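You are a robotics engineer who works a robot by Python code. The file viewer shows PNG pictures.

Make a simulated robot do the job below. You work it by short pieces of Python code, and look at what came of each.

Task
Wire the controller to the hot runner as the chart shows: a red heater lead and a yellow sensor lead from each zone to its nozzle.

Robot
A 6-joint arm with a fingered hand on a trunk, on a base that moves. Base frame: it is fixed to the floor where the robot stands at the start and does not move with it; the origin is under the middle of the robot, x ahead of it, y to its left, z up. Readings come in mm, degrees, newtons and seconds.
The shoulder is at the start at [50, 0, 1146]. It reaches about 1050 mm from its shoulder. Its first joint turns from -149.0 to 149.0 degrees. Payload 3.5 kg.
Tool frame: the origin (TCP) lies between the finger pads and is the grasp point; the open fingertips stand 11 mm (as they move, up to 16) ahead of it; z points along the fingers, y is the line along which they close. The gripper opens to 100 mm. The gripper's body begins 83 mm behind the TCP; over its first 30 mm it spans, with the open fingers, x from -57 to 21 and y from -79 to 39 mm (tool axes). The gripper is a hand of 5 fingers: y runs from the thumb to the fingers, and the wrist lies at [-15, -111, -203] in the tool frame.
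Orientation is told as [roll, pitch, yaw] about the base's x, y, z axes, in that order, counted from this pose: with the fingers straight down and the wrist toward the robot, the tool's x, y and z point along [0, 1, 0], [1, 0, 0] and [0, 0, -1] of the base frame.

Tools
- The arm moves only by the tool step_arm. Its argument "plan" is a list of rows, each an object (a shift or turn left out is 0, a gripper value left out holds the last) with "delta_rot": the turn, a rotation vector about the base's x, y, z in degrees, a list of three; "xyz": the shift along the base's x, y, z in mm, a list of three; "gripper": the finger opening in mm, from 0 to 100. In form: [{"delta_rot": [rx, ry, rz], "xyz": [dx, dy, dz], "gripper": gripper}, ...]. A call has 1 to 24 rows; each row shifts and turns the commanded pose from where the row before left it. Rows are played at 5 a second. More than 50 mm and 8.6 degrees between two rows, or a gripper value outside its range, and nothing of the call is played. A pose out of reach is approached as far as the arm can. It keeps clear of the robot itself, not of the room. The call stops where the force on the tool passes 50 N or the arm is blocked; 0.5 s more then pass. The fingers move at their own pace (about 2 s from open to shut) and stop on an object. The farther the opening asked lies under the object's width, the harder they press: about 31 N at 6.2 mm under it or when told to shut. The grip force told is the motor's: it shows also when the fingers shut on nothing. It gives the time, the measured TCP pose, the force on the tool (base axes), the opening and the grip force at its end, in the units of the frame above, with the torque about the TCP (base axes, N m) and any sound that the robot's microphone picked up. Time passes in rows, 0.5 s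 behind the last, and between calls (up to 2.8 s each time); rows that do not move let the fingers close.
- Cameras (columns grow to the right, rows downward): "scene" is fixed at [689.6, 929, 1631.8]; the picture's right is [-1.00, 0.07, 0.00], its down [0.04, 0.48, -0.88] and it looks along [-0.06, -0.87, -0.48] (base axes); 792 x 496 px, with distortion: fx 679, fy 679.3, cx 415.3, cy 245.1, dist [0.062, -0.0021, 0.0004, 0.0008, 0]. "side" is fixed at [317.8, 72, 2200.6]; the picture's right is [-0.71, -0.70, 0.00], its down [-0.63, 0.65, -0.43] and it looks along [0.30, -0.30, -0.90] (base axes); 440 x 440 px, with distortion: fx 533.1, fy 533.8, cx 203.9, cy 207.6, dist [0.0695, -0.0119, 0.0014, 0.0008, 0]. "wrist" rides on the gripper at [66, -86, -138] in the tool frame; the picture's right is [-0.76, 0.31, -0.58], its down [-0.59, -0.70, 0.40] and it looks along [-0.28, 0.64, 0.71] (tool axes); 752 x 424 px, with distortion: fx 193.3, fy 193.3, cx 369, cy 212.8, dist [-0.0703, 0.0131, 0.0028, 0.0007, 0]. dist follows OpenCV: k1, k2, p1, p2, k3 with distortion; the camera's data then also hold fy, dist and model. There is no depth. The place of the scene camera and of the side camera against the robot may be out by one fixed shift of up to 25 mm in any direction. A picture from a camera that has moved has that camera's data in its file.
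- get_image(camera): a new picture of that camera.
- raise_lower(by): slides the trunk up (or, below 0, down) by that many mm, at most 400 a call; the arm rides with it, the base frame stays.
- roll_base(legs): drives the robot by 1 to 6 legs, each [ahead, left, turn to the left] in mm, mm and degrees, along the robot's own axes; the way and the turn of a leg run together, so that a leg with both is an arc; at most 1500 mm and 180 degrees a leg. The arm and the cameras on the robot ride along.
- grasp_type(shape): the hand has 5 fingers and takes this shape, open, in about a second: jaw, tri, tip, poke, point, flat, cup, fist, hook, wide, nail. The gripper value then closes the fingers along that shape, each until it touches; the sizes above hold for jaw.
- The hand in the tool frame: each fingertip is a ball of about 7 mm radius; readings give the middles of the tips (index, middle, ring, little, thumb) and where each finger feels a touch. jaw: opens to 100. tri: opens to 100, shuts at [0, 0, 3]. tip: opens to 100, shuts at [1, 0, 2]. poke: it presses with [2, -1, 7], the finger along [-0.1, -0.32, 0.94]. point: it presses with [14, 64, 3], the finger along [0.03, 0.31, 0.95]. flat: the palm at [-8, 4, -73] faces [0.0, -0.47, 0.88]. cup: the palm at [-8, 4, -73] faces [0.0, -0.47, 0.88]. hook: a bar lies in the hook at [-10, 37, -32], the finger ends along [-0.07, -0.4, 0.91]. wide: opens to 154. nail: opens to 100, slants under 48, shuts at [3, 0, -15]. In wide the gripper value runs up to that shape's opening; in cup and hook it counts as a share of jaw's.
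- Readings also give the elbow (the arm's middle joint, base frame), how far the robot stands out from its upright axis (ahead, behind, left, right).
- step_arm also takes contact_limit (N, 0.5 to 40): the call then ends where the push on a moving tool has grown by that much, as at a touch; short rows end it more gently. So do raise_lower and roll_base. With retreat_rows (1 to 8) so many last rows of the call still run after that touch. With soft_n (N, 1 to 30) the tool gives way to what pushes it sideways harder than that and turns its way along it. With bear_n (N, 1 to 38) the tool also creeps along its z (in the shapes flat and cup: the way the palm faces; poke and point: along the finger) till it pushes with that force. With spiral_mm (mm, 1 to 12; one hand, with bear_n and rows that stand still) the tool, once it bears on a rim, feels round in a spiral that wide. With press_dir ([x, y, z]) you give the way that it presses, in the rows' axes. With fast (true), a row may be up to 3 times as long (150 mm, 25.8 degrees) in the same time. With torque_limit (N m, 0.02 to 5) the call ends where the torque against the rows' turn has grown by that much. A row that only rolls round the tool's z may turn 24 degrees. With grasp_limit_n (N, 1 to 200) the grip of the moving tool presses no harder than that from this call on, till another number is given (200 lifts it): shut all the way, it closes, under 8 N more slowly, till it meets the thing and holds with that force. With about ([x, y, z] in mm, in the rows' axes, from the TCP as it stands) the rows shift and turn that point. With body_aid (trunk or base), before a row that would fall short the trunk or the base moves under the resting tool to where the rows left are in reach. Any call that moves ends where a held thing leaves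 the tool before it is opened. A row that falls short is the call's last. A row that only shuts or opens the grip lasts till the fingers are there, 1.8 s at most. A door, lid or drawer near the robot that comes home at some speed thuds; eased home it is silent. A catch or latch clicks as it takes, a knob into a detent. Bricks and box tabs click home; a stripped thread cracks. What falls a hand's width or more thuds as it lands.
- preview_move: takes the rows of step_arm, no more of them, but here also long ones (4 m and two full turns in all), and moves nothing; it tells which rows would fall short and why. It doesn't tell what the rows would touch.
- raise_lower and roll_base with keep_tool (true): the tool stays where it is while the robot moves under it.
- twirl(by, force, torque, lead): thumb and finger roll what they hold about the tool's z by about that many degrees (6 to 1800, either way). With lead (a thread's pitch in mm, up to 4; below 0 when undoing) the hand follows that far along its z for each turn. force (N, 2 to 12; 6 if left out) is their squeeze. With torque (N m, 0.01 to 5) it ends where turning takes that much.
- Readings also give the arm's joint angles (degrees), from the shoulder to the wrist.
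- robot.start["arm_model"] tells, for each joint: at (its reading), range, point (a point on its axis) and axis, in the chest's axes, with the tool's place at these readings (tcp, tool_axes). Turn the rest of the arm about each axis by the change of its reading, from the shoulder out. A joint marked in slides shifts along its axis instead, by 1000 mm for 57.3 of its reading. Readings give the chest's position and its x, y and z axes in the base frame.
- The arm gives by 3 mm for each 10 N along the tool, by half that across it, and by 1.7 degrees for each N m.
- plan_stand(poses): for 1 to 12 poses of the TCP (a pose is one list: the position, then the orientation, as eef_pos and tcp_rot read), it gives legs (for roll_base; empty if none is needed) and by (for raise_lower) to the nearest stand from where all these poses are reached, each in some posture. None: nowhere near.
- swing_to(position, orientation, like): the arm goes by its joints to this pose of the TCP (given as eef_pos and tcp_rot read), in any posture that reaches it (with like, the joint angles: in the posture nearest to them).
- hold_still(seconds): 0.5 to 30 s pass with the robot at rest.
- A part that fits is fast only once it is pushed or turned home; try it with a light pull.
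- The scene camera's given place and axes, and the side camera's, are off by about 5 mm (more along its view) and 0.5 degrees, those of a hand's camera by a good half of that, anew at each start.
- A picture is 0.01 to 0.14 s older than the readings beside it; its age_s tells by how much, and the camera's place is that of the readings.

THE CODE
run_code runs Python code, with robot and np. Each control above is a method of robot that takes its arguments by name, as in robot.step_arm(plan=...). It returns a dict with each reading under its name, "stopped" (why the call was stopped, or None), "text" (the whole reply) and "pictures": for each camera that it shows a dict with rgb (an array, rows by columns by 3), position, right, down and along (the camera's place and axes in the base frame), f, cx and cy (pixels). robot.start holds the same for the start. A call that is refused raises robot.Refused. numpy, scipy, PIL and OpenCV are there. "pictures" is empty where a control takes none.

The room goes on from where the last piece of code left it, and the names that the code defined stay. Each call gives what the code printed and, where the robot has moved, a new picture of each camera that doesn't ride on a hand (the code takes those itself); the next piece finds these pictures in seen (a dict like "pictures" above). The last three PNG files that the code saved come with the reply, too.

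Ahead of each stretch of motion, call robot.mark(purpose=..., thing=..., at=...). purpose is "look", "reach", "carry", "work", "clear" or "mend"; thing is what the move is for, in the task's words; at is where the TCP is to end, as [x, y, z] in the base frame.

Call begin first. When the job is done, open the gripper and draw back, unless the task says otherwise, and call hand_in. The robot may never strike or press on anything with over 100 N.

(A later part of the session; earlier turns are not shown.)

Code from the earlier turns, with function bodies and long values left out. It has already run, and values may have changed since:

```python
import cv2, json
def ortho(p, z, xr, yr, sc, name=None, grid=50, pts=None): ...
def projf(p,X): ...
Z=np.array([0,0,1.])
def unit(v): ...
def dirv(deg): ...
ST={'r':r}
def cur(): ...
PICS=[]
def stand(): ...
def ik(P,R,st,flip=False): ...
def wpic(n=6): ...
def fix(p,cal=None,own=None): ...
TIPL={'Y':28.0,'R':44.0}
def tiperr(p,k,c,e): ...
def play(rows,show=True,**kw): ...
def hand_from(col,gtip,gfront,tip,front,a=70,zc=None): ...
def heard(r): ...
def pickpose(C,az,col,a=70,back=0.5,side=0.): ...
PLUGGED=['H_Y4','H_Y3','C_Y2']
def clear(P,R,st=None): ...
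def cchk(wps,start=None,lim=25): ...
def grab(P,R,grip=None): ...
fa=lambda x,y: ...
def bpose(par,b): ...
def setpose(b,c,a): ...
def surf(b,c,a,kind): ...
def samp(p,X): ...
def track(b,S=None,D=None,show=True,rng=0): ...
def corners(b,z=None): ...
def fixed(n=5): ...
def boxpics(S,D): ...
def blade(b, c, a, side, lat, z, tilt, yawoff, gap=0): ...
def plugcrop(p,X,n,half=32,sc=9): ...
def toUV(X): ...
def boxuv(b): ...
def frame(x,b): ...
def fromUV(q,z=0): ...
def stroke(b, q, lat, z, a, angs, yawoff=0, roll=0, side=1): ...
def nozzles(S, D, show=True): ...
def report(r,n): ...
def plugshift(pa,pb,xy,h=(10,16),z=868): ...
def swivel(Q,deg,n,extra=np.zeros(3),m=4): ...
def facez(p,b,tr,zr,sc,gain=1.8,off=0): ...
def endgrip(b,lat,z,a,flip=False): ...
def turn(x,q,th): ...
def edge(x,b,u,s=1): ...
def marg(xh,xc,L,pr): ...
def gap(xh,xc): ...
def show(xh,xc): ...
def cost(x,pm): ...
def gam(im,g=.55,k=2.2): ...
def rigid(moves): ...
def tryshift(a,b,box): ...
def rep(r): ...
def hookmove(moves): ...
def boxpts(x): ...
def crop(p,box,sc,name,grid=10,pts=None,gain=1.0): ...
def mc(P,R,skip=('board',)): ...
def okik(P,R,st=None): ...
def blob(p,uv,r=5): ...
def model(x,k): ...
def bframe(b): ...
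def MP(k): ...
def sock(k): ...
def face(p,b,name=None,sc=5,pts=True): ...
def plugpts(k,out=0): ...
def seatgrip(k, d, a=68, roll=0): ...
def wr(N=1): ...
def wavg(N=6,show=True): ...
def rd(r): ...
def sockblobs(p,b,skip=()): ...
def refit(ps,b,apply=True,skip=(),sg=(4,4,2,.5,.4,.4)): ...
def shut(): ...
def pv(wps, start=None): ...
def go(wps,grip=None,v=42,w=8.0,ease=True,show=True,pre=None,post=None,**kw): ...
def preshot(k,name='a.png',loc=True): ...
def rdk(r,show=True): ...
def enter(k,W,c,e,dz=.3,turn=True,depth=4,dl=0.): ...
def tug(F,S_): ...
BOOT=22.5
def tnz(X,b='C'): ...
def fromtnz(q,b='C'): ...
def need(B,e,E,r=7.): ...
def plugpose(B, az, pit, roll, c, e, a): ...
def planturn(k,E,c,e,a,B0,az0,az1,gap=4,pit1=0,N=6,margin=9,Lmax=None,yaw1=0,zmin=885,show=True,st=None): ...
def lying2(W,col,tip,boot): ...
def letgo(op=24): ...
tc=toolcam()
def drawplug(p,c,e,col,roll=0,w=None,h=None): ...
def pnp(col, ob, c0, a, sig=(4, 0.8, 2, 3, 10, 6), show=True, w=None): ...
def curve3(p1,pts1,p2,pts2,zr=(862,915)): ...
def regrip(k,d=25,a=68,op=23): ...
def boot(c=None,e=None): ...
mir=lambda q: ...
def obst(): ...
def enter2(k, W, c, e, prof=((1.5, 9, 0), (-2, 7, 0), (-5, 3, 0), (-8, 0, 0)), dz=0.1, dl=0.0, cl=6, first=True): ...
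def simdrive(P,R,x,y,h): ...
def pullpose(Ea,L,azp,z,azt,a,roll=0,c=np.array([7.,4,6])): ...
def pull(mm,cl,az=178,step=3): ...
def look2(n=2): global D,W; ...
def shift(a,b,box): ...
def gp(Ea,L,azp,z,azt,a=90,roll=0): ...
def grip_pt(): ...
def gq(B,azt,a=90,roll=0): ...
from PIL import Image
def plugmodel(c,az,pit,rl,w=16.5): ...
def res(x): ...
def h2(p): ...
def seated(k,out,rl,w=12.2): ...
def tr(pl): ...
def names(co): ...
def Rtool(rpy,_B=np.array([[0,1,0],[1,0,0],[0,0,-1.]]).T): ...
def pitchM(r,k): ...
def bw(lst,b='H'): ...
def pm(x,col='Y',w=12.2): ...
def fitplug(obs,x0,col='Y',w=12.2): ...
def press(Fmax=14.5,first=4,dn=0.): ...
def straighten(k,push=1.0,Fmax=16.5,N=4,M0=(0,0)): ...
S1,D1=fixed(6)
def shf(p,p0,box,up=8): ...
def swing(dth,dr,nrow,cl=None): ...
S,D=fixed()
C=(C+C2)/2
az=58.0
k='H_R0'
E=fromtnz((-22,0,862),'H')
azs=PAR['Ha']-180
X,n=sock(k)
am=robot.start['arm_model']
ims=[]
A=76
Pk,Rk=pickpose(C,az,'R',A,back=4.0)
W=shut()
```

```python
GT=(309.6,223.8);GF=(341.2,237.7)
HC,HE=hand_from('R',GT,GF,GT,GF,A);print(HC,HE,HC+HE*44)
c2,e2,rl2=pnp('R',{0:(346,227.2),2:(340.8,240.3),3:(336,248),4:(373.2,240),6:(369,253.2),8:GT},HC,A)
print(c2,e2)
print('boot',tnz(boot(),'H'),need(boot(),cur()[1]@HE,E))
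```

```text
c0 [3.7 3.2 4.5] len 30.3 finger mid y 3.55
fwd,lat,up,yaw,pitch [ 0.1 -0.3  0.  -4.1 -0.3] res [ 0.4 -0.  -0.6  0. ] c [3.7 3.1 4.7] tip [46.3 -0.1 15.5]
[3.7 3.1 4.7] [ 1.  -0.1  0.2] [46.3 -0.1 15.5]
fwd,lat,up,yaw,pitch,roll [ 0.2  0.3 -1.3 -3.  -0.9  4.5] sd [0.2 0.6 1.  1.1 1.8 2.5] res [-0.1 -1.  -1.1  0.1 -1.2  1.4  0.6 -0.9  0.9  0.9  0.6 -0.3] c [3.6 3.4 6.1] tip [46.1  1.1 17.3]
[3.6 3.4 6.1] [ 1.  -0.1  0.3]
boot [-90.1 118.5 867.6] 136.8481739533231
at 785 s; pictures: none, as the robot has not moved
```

```python
HC=.65*HC+.35*c2;HE=unit(.65*HE+.35*e2)
lst=[((-90,106,876),48,0,0),((-96,92,881),26,2,0),((-99,86,889),2,4,0),((-99,82,899),-23,8,0),((-95,78,913),-46,13,0),((-88,73,927),-65,18,0),((-82,68.5,938),azs+8,21,0)]
wp=bw(lst)
for (q_,az_,pit,rl_),(P,R) in zip(lst,wp):
    B=fromtnz(q_,'H');d=R@HE;cl=clear(P,R)
    print(q_,az_,'need %.0f'%need(B,d,E),'tip',tnz(B+d*66.5,'H').round(),{j:(round(v[0]),v[1]) for j,v in cl.items() if v[0]<22},ik(P,R,stand()).round())
cchk(wp)
```

```text
(-90, 106, 876) 48 need 127 tip [-136.  154.  876.] {'H_Y0': (19, 'pip'), 'H_R1': (20, 'kn')} [-30.  77. 563.   5. -38.  16.]
(-96, 92, 881) 26 need 120 tip [-157.  119.  883.] {'H_Y0': (15, 'pip'), 'H_Y1': (16, 'pip'), 'H_R1': (12, 'kn')} [-33.  77. 574. -18. -40.  55.]
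(-99, 86, 889) 2 need 119 tip [-165.   86.  894.] {'H_Y0': (12, 'pip'), 'H_Y1': (21, 'pip'), 'H_R1': (19, 'kn')} [-37.  78. 597. -35. -53.  88.]
(-99, 82, 899) -23 need 120 tip [-159.   54.  908.] {'H_Y0': (14, 'pip')} [-40.  80. 628. -42. -67. 115.]
(-95, 78, 913) -46 need 122 tip [-138.   30.  928.] {'H_R1': (21, 'pip')} [-42.  81. 662. -45. -82. 136.]
(-88, 73, 927) -65 need 123 tip [-113.   15.  948.] {'H_R1': (13, 'pip')} [-42.  82. 693. -45. -93. 152.]
(-82, 68.5, 938) -79.8478650069033 need 124 tip [-91.   7. 962.] {'H_R1': (15, 'pip')} [ -41.   82.  722.  -44. -103.  163.]
rows 19 ok min [ -41.9   75.9  562.9  -45.5 -102.8   -8.8] max [-27.9  82.5 722.2  19.9 -37.3 163.1]
clearance {'H_Y0': (11, 'pip', 9), 'board': (16, 'thumb', 0), 'H_Y1': (16, 'pip', 5), 'H_R1': (12, 'kn', 5)}
at 785 s; pictures: none, as the robot has not moved
```

```python
robot.mark(purpose='carry',thing='red heater plug of zone 2 to nozzle A',at=wp[-1][0].tolist())
r=go(wp,contact_limit=6)
W=preshot(k);tiperr(W,k,HC,HE);print(tnz(boot(),'H'))
S,D=fixed();o=crop(S,(190,230,330,350),9,'b.png',gain=1.4)
```

```text
t 791.0 pos [916.3, -89.8, 948.7] rpy [36.0, 1.3, -173.4] F [-0.3, -0.4, -0.2] w 11.8 30.7 q [-41.2, 82.4, 0.0, 13.9, -44.6, -102.5, 163.4]  
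    touch: [[1.2, 12.3, 3.3], -, -, -, [0.5, -4.1, 2.5]] | joints allow a turn about the tool's z of: [10.0, -140.0] | stops so far: 1, the hardest at 51 N
own [0.92, 0.33, -0.38, 0.17, 0.07, -0.05] corr 0.71
[[1.1, 16.0, 3.1], [-7.6, -16.2, -50.3], [-22.8, -18.7, -55.6], [-31.8, -17.0, -63.5], [-1.4, -8.7, 2.5]]
H_R0 tip: right -1.59 up -0.30 gap 4.46 | axis right -7.3 up 20.9 deg
[-81.6  68.  938.3]
at 791 s; pictures: scene, side, a.png, b.png
```

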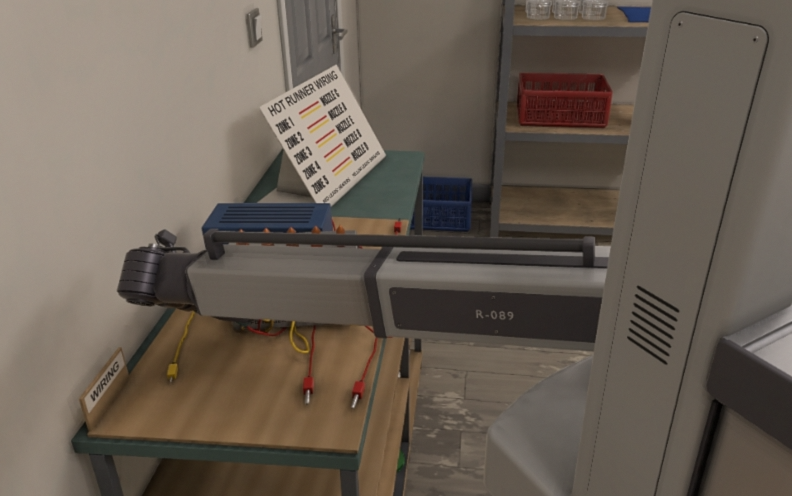

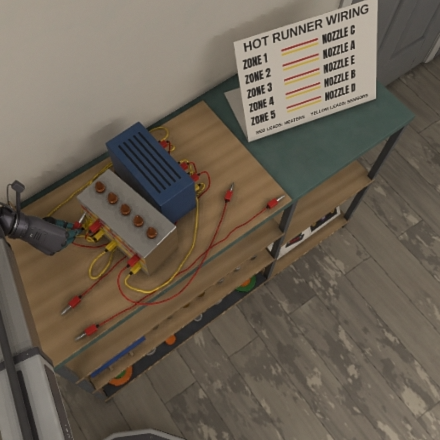

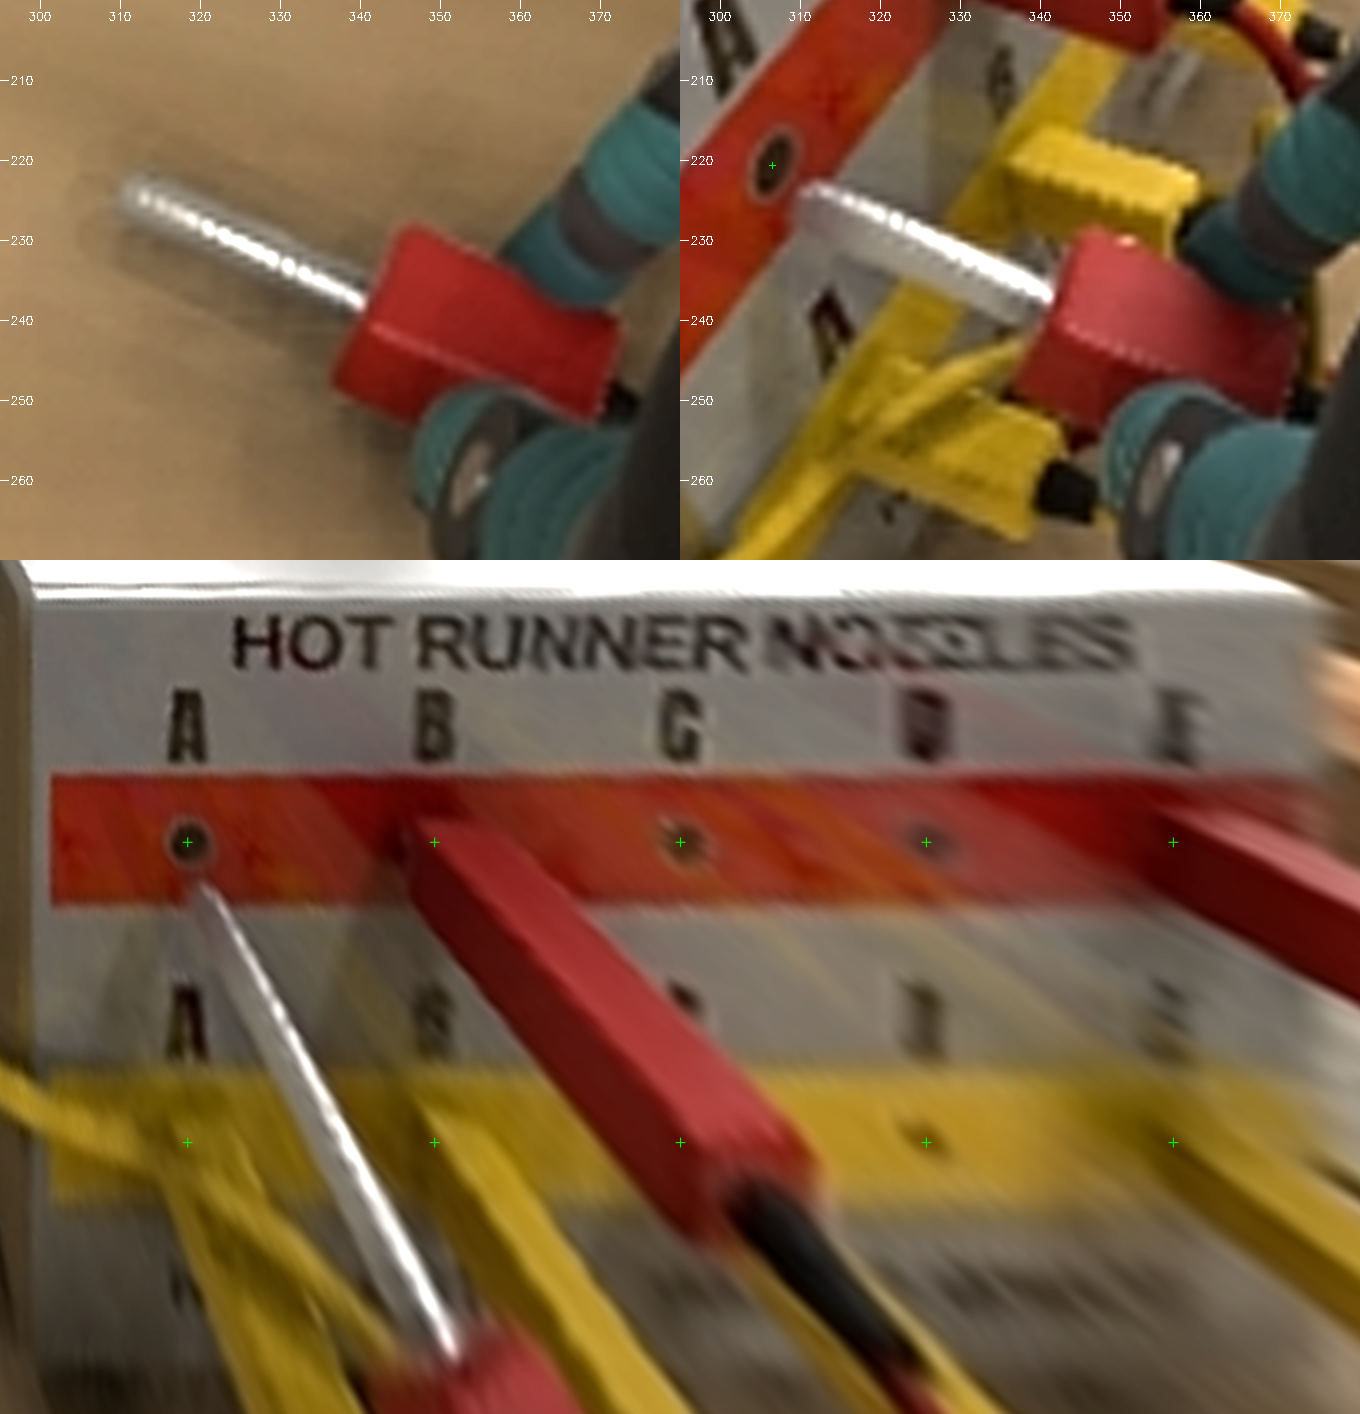

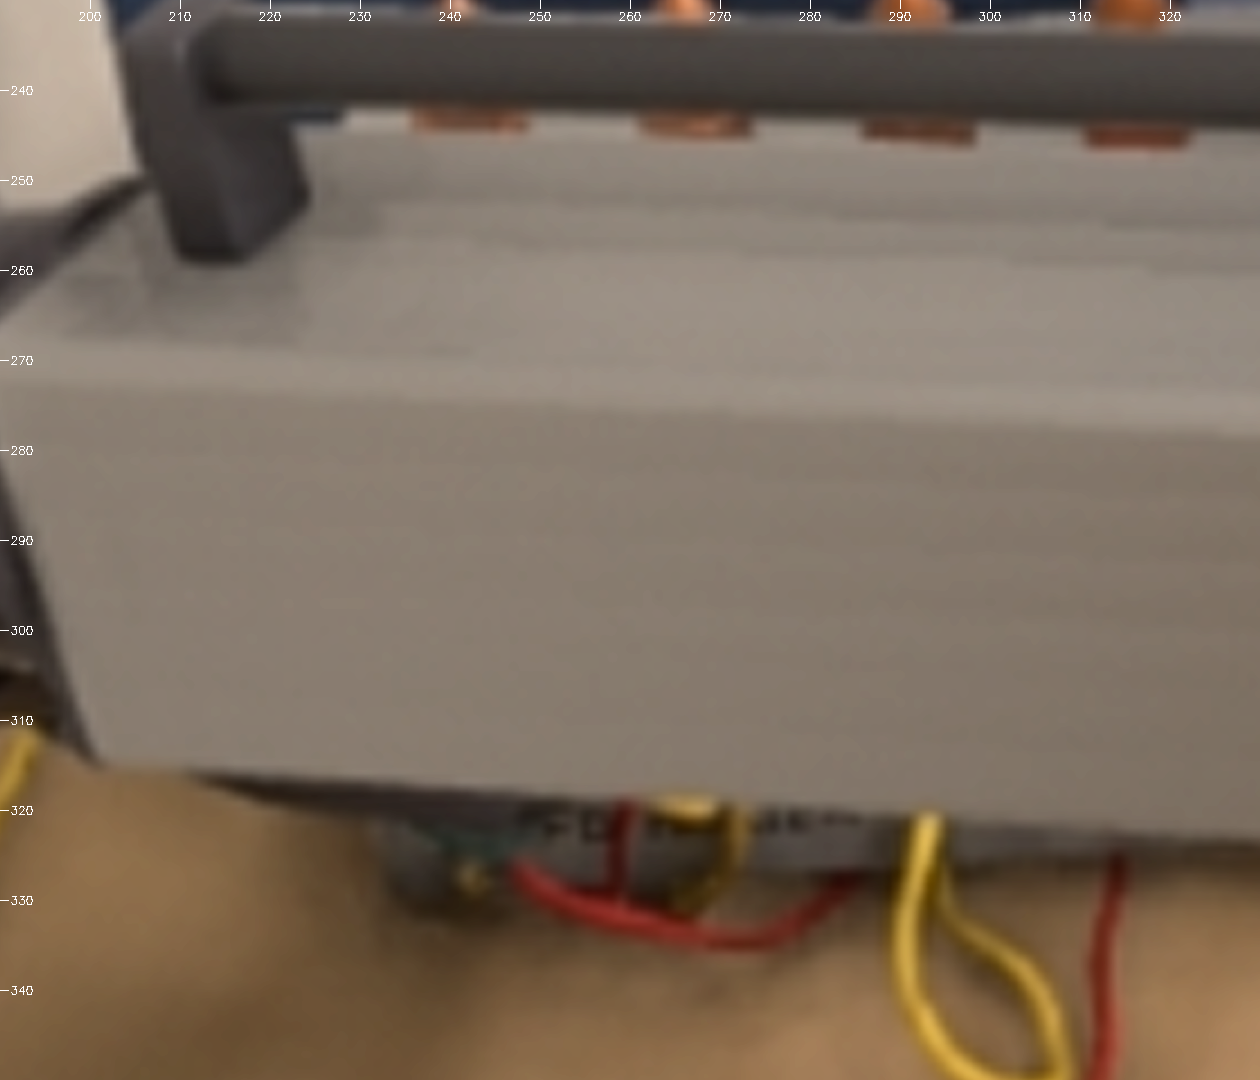

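```python
crop(W,(298,205,378,260),14,'a.png',gain=1.5,pts=list(projf(tc,drawplug(None,HC,HE,'R',2))))
crop(fix(D),(40,190,150,300),9,'b.png',gain=1.5)
```

```text
at 791 s; pictures: a.png, b.png
```

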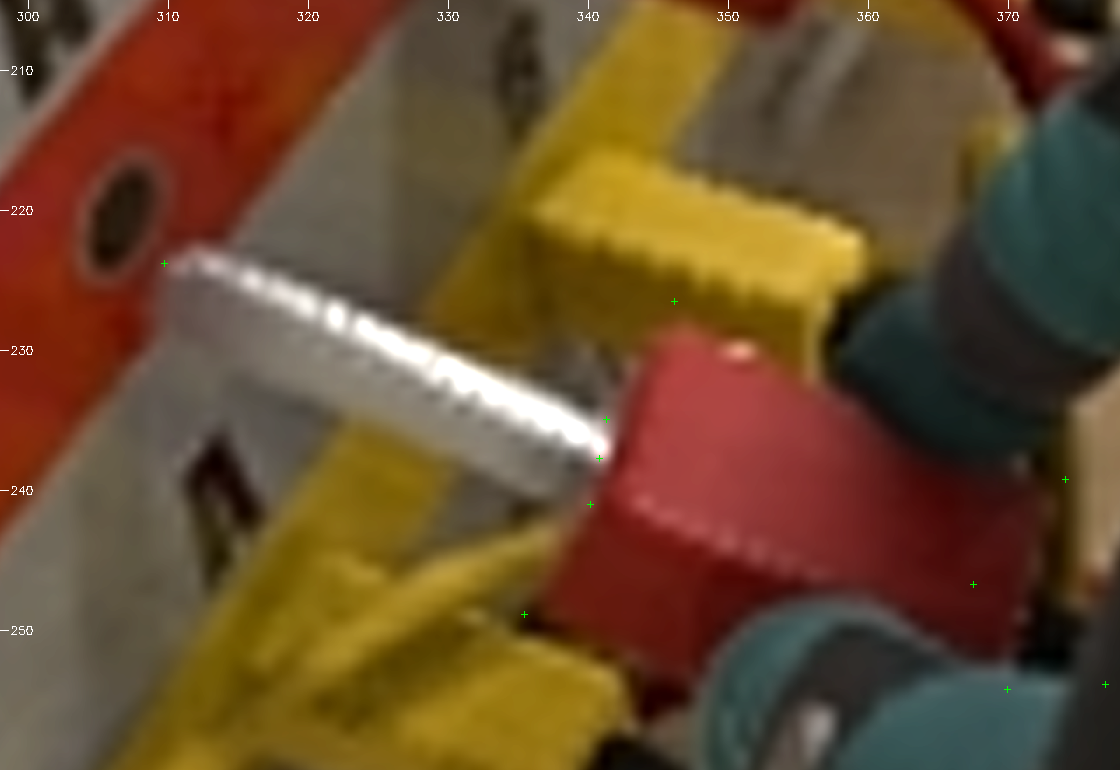

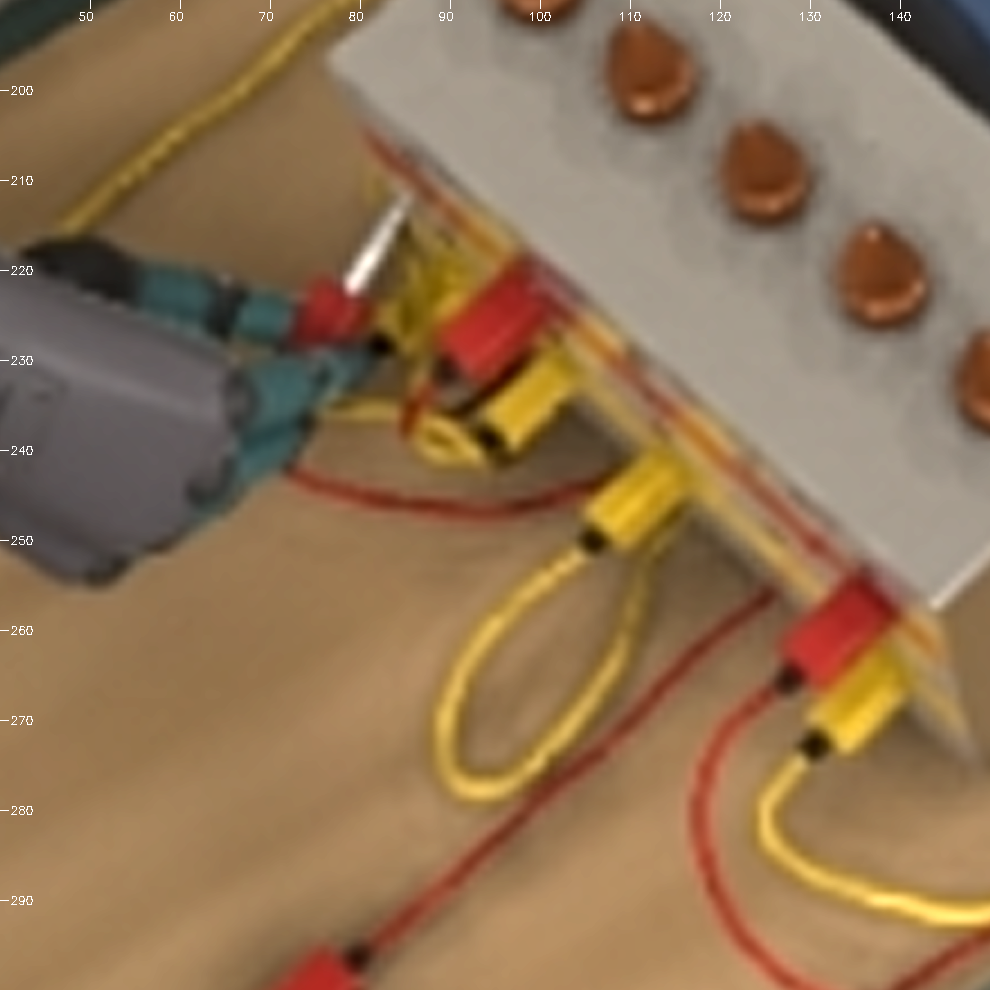

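```python
c_old,e_old=HC.copy(),HE.copy()
# shift the tip by the seen 0.7 px, as a small pitch about the pinch
def retip(c,e,col,duv):
    T=c+e*TIPL[col];uv=projf(tc,T[None])[0];up=unit(np.array([e[2],0,-e[0]]));ey=np.array([0,1.,0])
    J=np.c_[(projf(tc,(T+up)[None])[0]-uv),(projf(tc,(T+ey)[None])[0]-uv),(projf(tc,(T+e)[None])[0]-uv)]
    Sg=np.diag([2.,1.,.5])**2;x=Sg@J.T@np.linalg.solve(J@Sg@J.T+np.eye(2)*.04,np.array(duv));print('tip shift up,lat,fwd',x)
    return c+e*x[2],unit(T+up*x[0]+ey*x[1]-c)
HC,HE=retip(HC,HE,'R',(-.1,.75))
ok=enter2(k,W,HC,HE,prof=((2,20,8),(-3,17,6),(-5.5,11,4)),dz=.1,dl=.3,cl=6)
print(ok,ST['r']['force'],pitchM(ST['r'],k))
W2=wpic();crop(W2,(298,200,378,260),14,'a.png',gain=1.5)
```

```text
tip shift up,lat,fwd [-0.9 -0.2 -0.1]
H_R0 tip: right -1.83 up -1.16 gap 4.31 | axis right -7.7 up 19.9 deg
depth 6.3 axial -0.6 side 2.3 up -1.3 yaw@pin 0.033 tips [0.6, 15.8, 3.1] [-1.2, -8.1, 1.0] [] 
True [-2.3, -0.7, -1.3] (np.float64(0.091), np.float64(0.075))
at 793 s; pictures: scene, side, a.png
```

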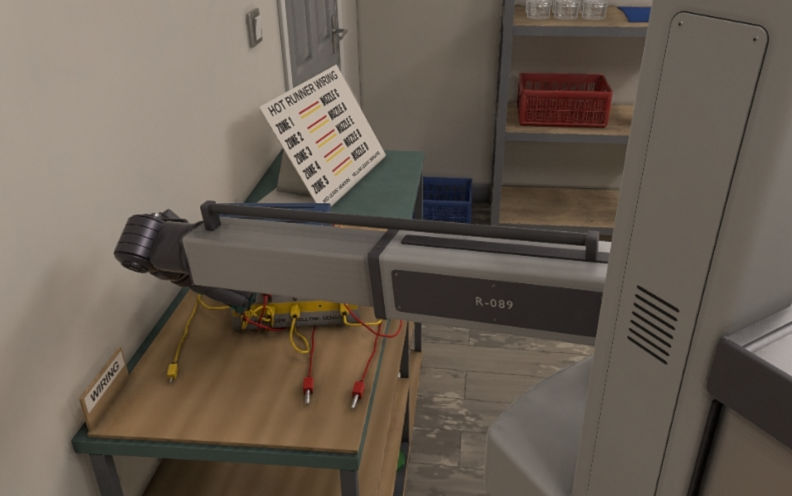

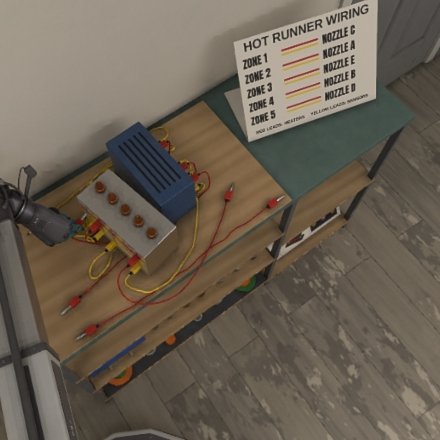

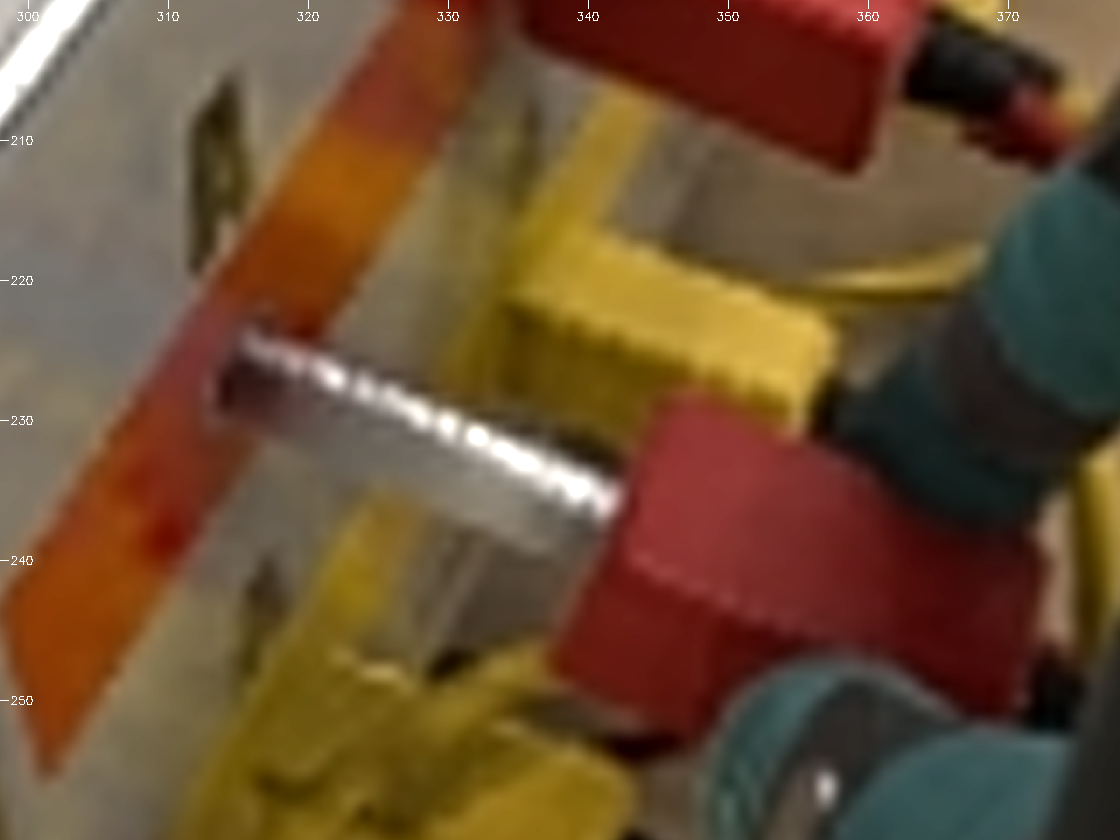

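```python
S,D=fixed();crop(S,(200,280,320,350),10,'a.png',gain=1.6);crop(fix(D),(50,195,130,265),12,'b.png',gain=1.5)
W2['own']=W['own'];tiperr(W2,k,HC,HE);print(tnz(boot(),'H'),need(boot(),cur()[1]@HE,E))
```

```text
H_R0 tip: right -0.58 up 0.96 gap -4.83 | axis right -4.2 up 10.6 deg
[-84.9  61.5 950.3] 131.15240404236602
at 793 s; pictures: a.png, b.png
```

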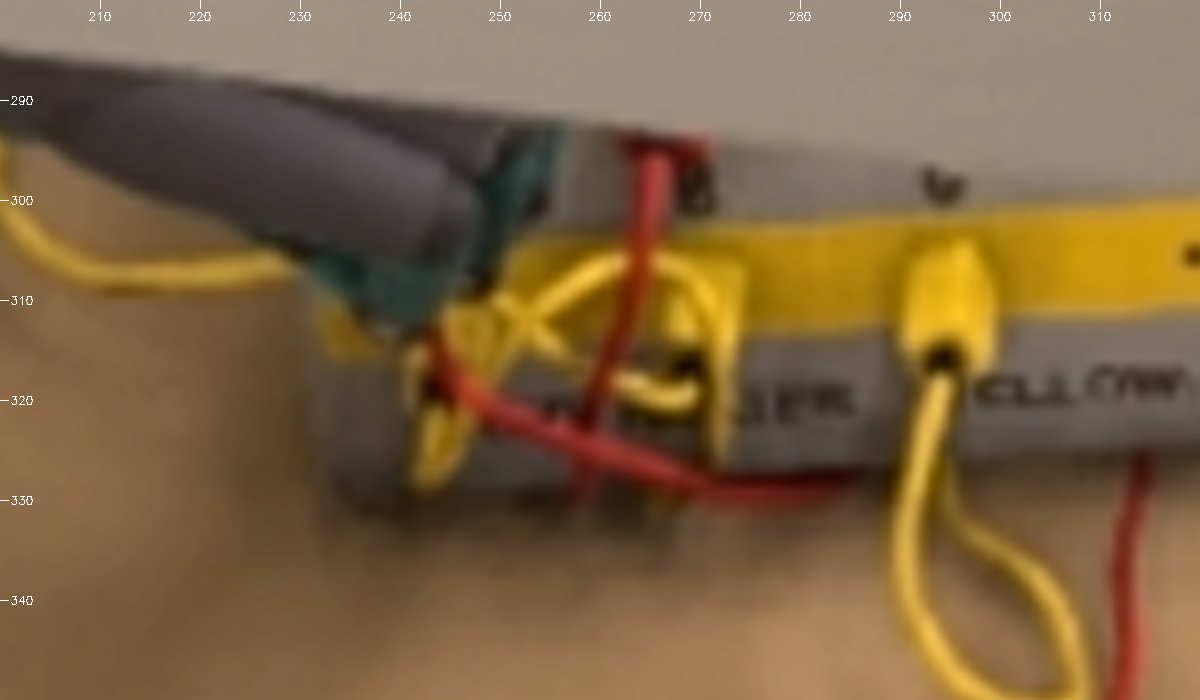

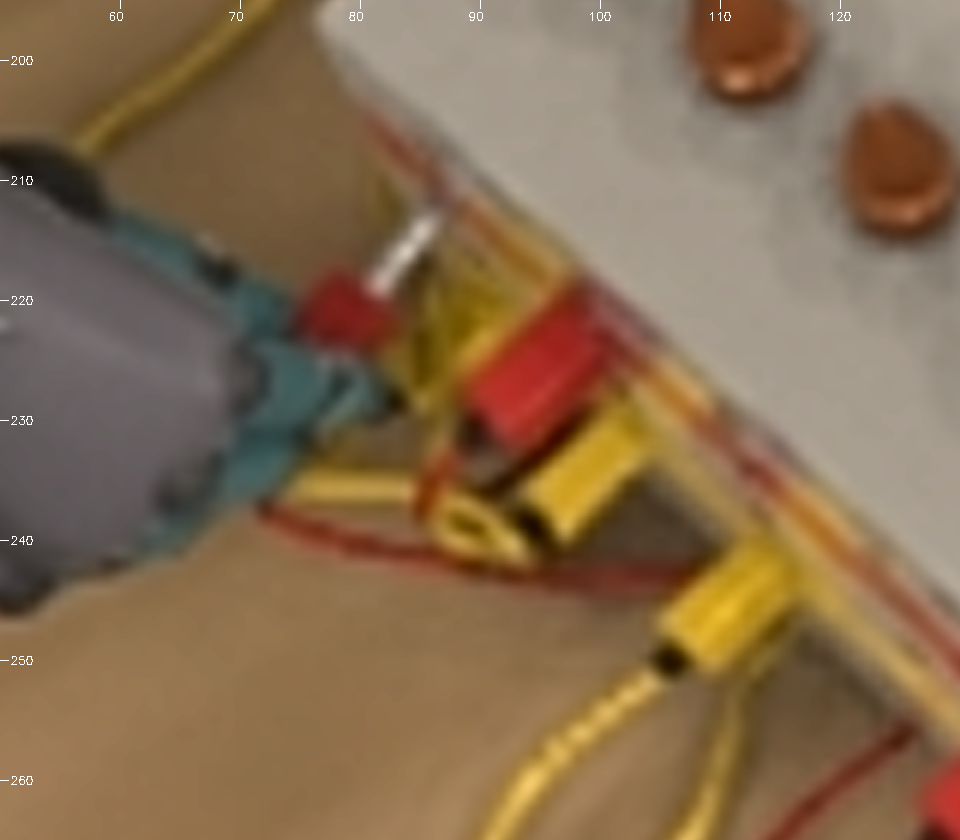

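```python
ok=enter2(k,W2,HC,HE,prof=((-8,5,2),(-11,1.5,1),(-16,.5,0)),dz=.6,dl=0.,cl=11)
print(ok,ST['r']['force'],pitchM(ST['r'],k),ST['r']['joint angles'])
W3=wpic();crop(W3,(298,200,378,260),14,'a.png',gain=1.5)
```

```text
H_R0 tip: right -0.58 up 0.96 gap -4.83 | axis right -4.2 up 10.6 deg
depth 13.4 axial 6.4 side 1.2 up -1.8 yaw@pin -0.019 tips [0.1, 15.6, 2.6] [-4.1, -6.2, 0.8] [] 
False [-1.4, 6.4, -1.8] (np.float64(0.098), np.float64(0.0)) [-35.2, 86.9, 0.0, 16.8, -28.5, -113.2, 155.9]
at 795 s; pictures: scene, side, a.png
```

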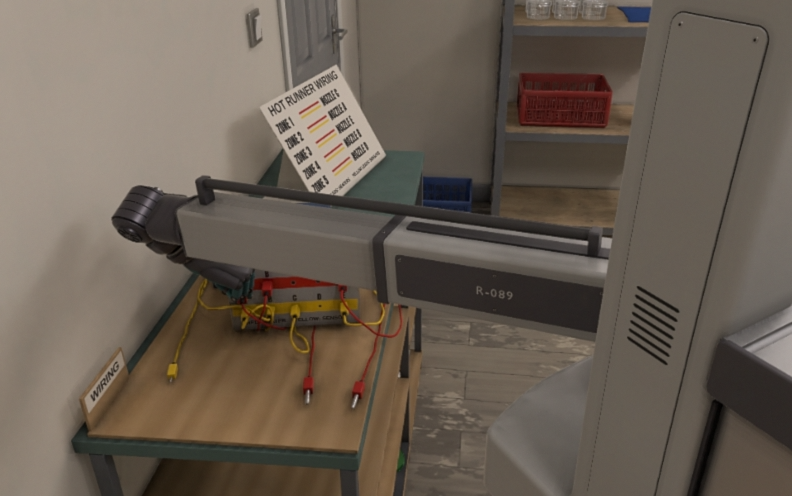

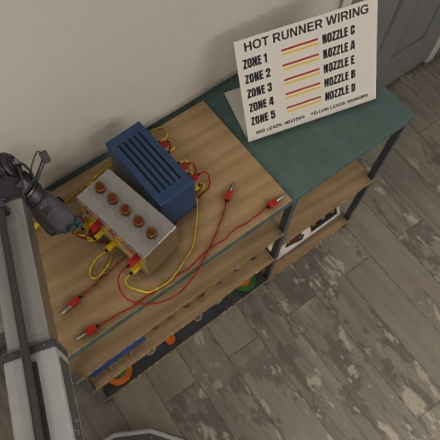

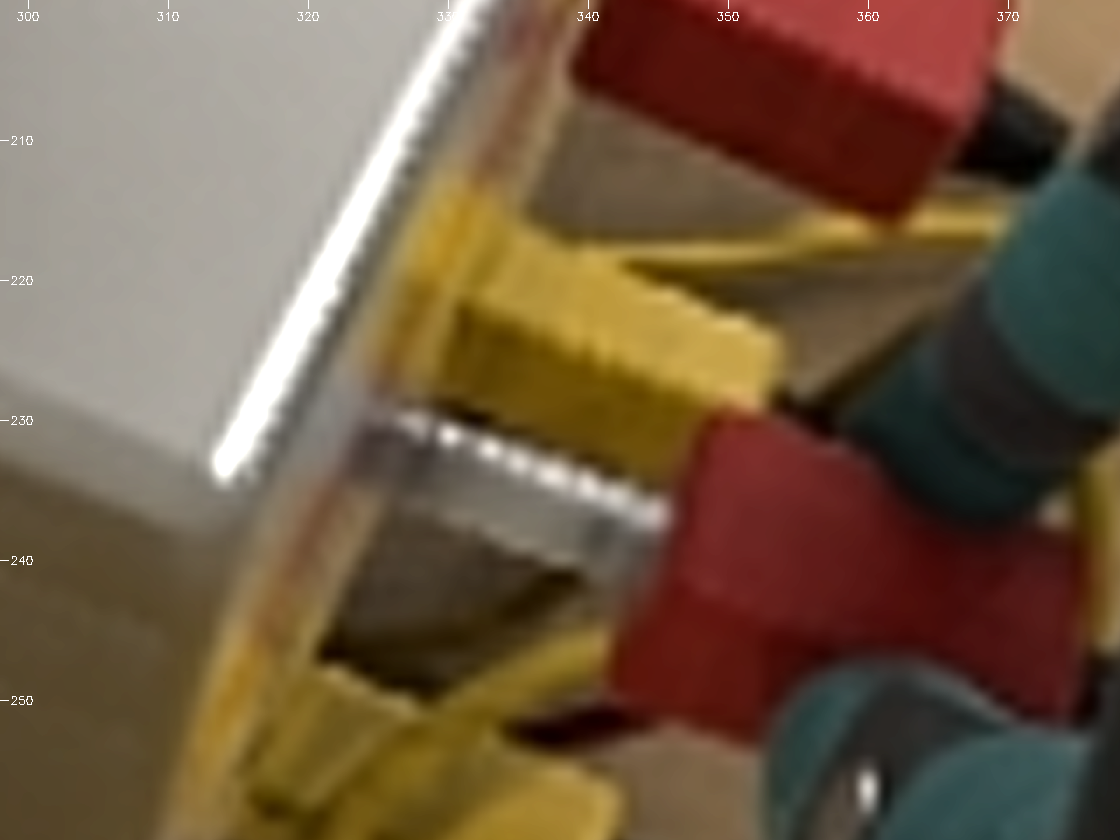

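```python
ok,F,S_=straighten(k,push=1.0,N=2,M0=(0.15,0.11),Fmax=13)
print(ok,ST['r']['joint angles'])
W3=wpic();crop(W3,(298,200,378,260),14,'a.png',gain=1.5)
```

```text
depth 18.1 axial 4.5 side 3.2 up -3.3 yaw@pin 0.067 tips [0.1, 15.6, 2.6] [-1.7, -5.6, 1.2] [] 
    (np.float64(0.105), np.float64(0.094))
depth 20.8 axial 3.1 side 2.8 up -4.2 yaw@pin 0.105 tips [0.1, 15.6, 2.6] [-0.5, -6.6, 0.4] [] 
    (np.float64(0.113), np.float64(0.123))
False [-35.0, 87.0, 0.0, 17.2, -28.7, -113.1, 155.6]
at 796 s; pictures: scene, side, a.png
```

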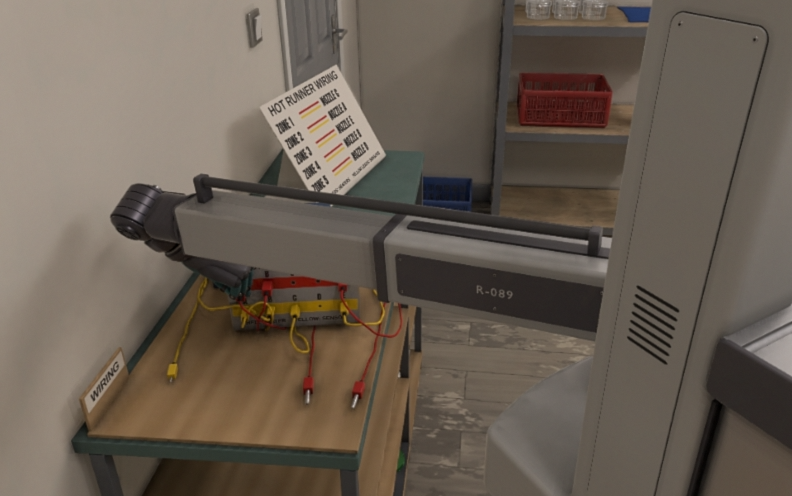

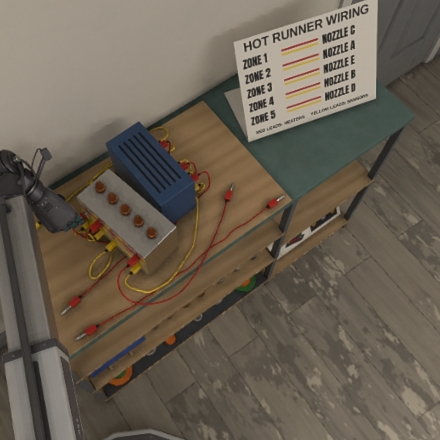

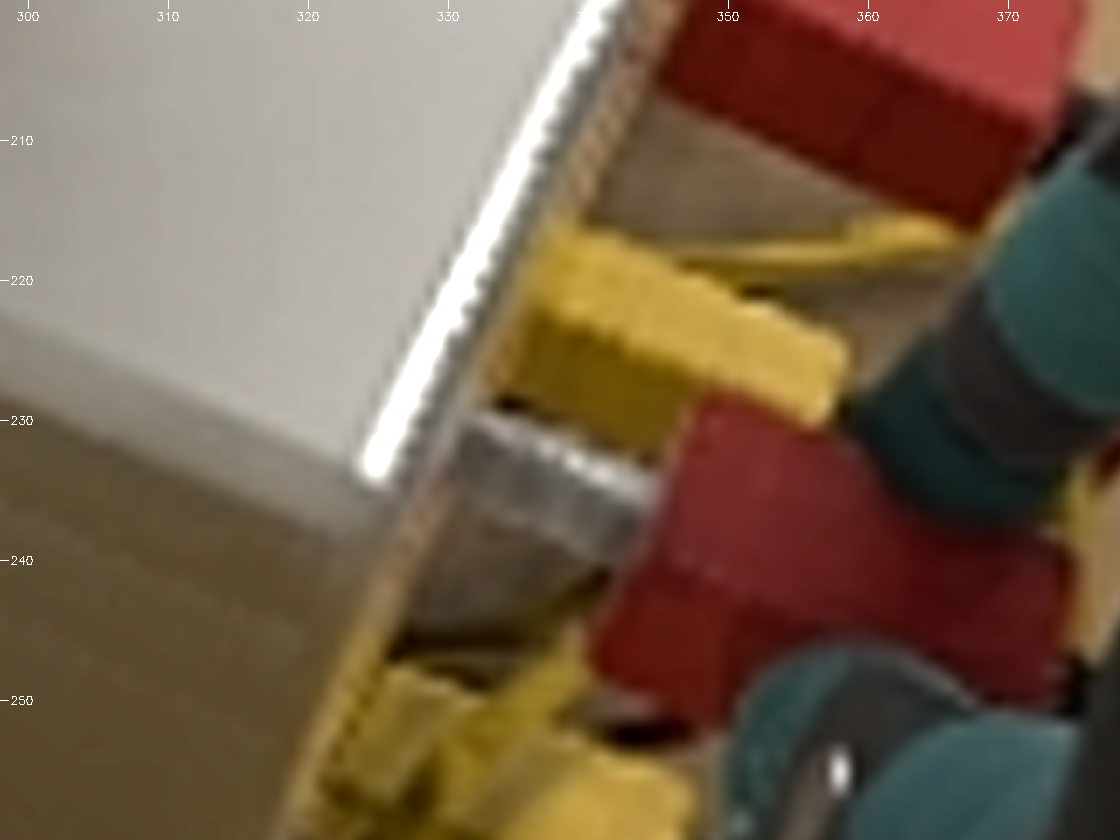

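```python
I=ST['ins'];n,y=I['n'],I['y']
r=play([{'xyz':(-n*2.5-y*.8+Z*.1).tolist()}]*5,show=False,contact_limit=11);F,S_,_,_=rdk(r);print(pitchM(r,k))
ok=bool(heard(r))
if not ok: ok,F,S_=straighten(k,push=1.2,N=4,M0=(0.11,0.09),Fmax=14.5)
print(ok,ST['r']['joint angles'])
W3=wpic();crop(W3,(298,200,378,260),14,'a.png',gain=1.5)
```

```text
depth 29.8 axial 9.9 side 5.7 up -4.1 yaw@pin 0.095 tips [-0.3, 17.3, 4.3] [-1.0, -4.2, 0.5] [] 
(np.float64(0.12), np.float64(0.125))
depth 32.7 axial 10.1 side 4.8 up -2.6 yaw@pin 0.060 tips [-0.3, 17.3, 4.3] [-1.0, -4.2, 0.5] [] 
    (np.float64(0.11), np.float64(0.083))
depth 36.0 axial 10.1 side 4.4 up -3.8 yaw@pin 0.059 tips [-0.3, 17.3, 4.3] [-1.0, -4.2, 0.5] ['heard: snap'] 
    (np.float64(0.073), np.float64(0.063))
True [-34.1, 87.1, 0.0, 17.8, -29.0, -112.9, 154.7]
at 799 s; pictures: scene, side, a.png
```

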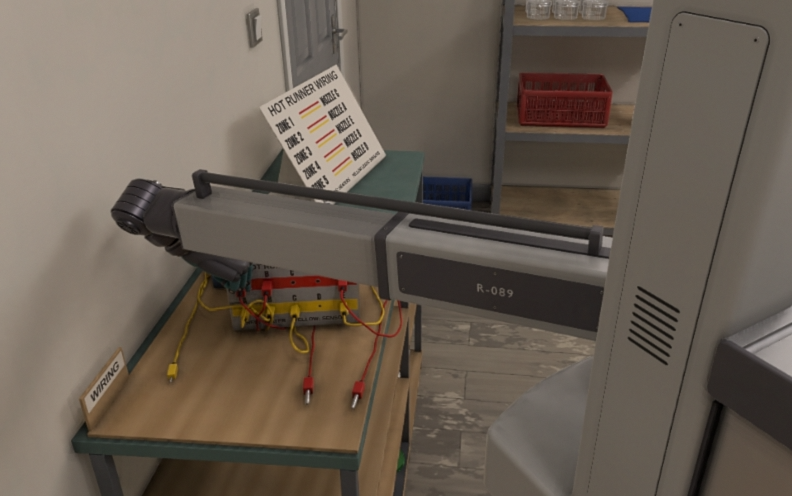

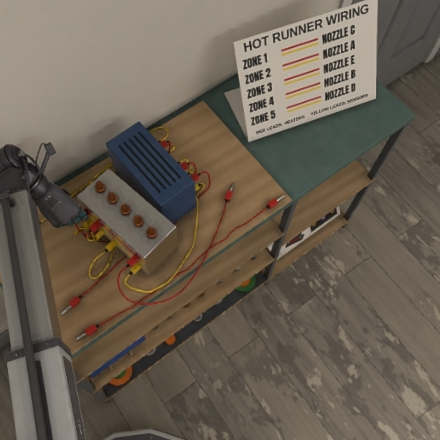

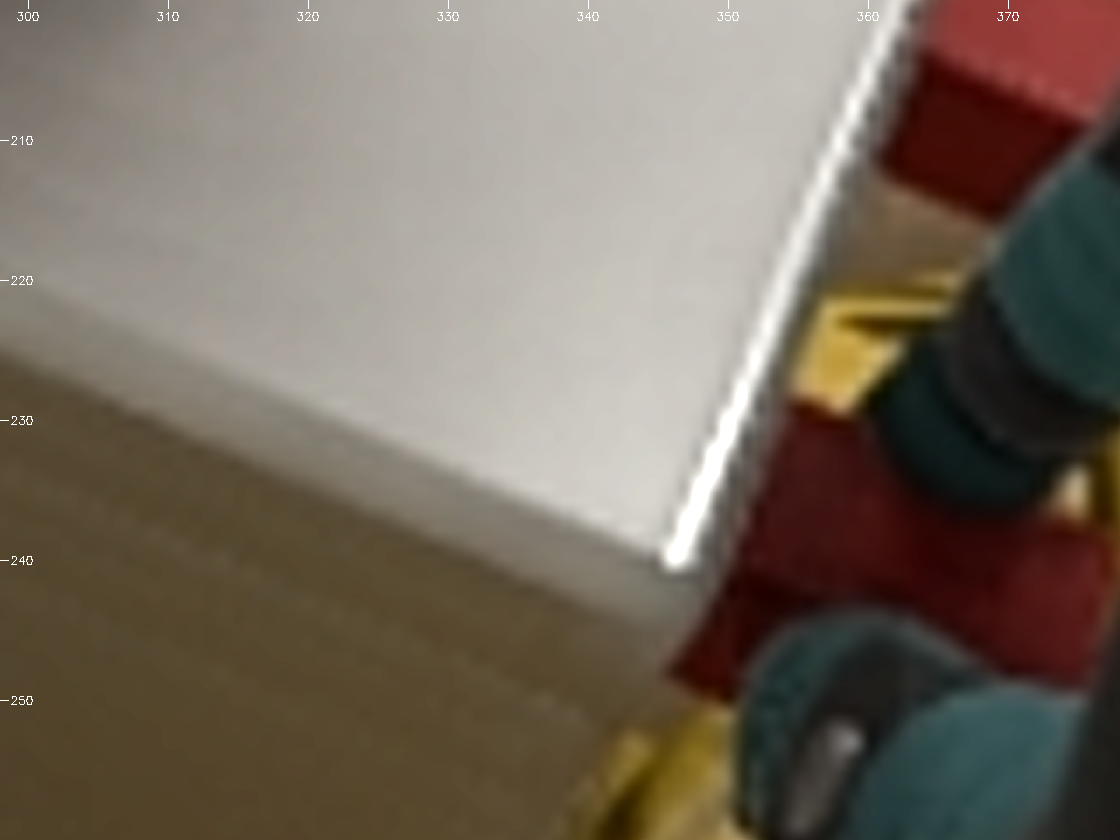

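```python
held=tug(F,S_);print(held)
if held:
    robot.mark(purpose='clear',thing='red heater plug of nozzle A',at=cur()[0].tolist())
    print(letgo(27)[0]);PLUGGED.append(k)
print(ST['r']['force'],ST['r']['joint angles'])
S,D=fixed();crop(S,(150,240,380,400),6,'a.png',gain=1.4);ortho(fix(D),868,(650,1120),(-480,100),2.2,'b.png')
```

```text
depth 32.9 axial -6.8 side -1.3 up -1.6 yaw@pin 0.224 tips [1.4, 17.7, 3.4] [1.4, -5.8, 0.8] [] 
True
[ 925.2 -123.5  970.2]
[0.6, 0.3, -0.6] [-34.3, 87.1, 0.0, 17.4, -29.1, -112.8, 155.0]
at 801 s; pictures: scene, side, a.png, b.png
```

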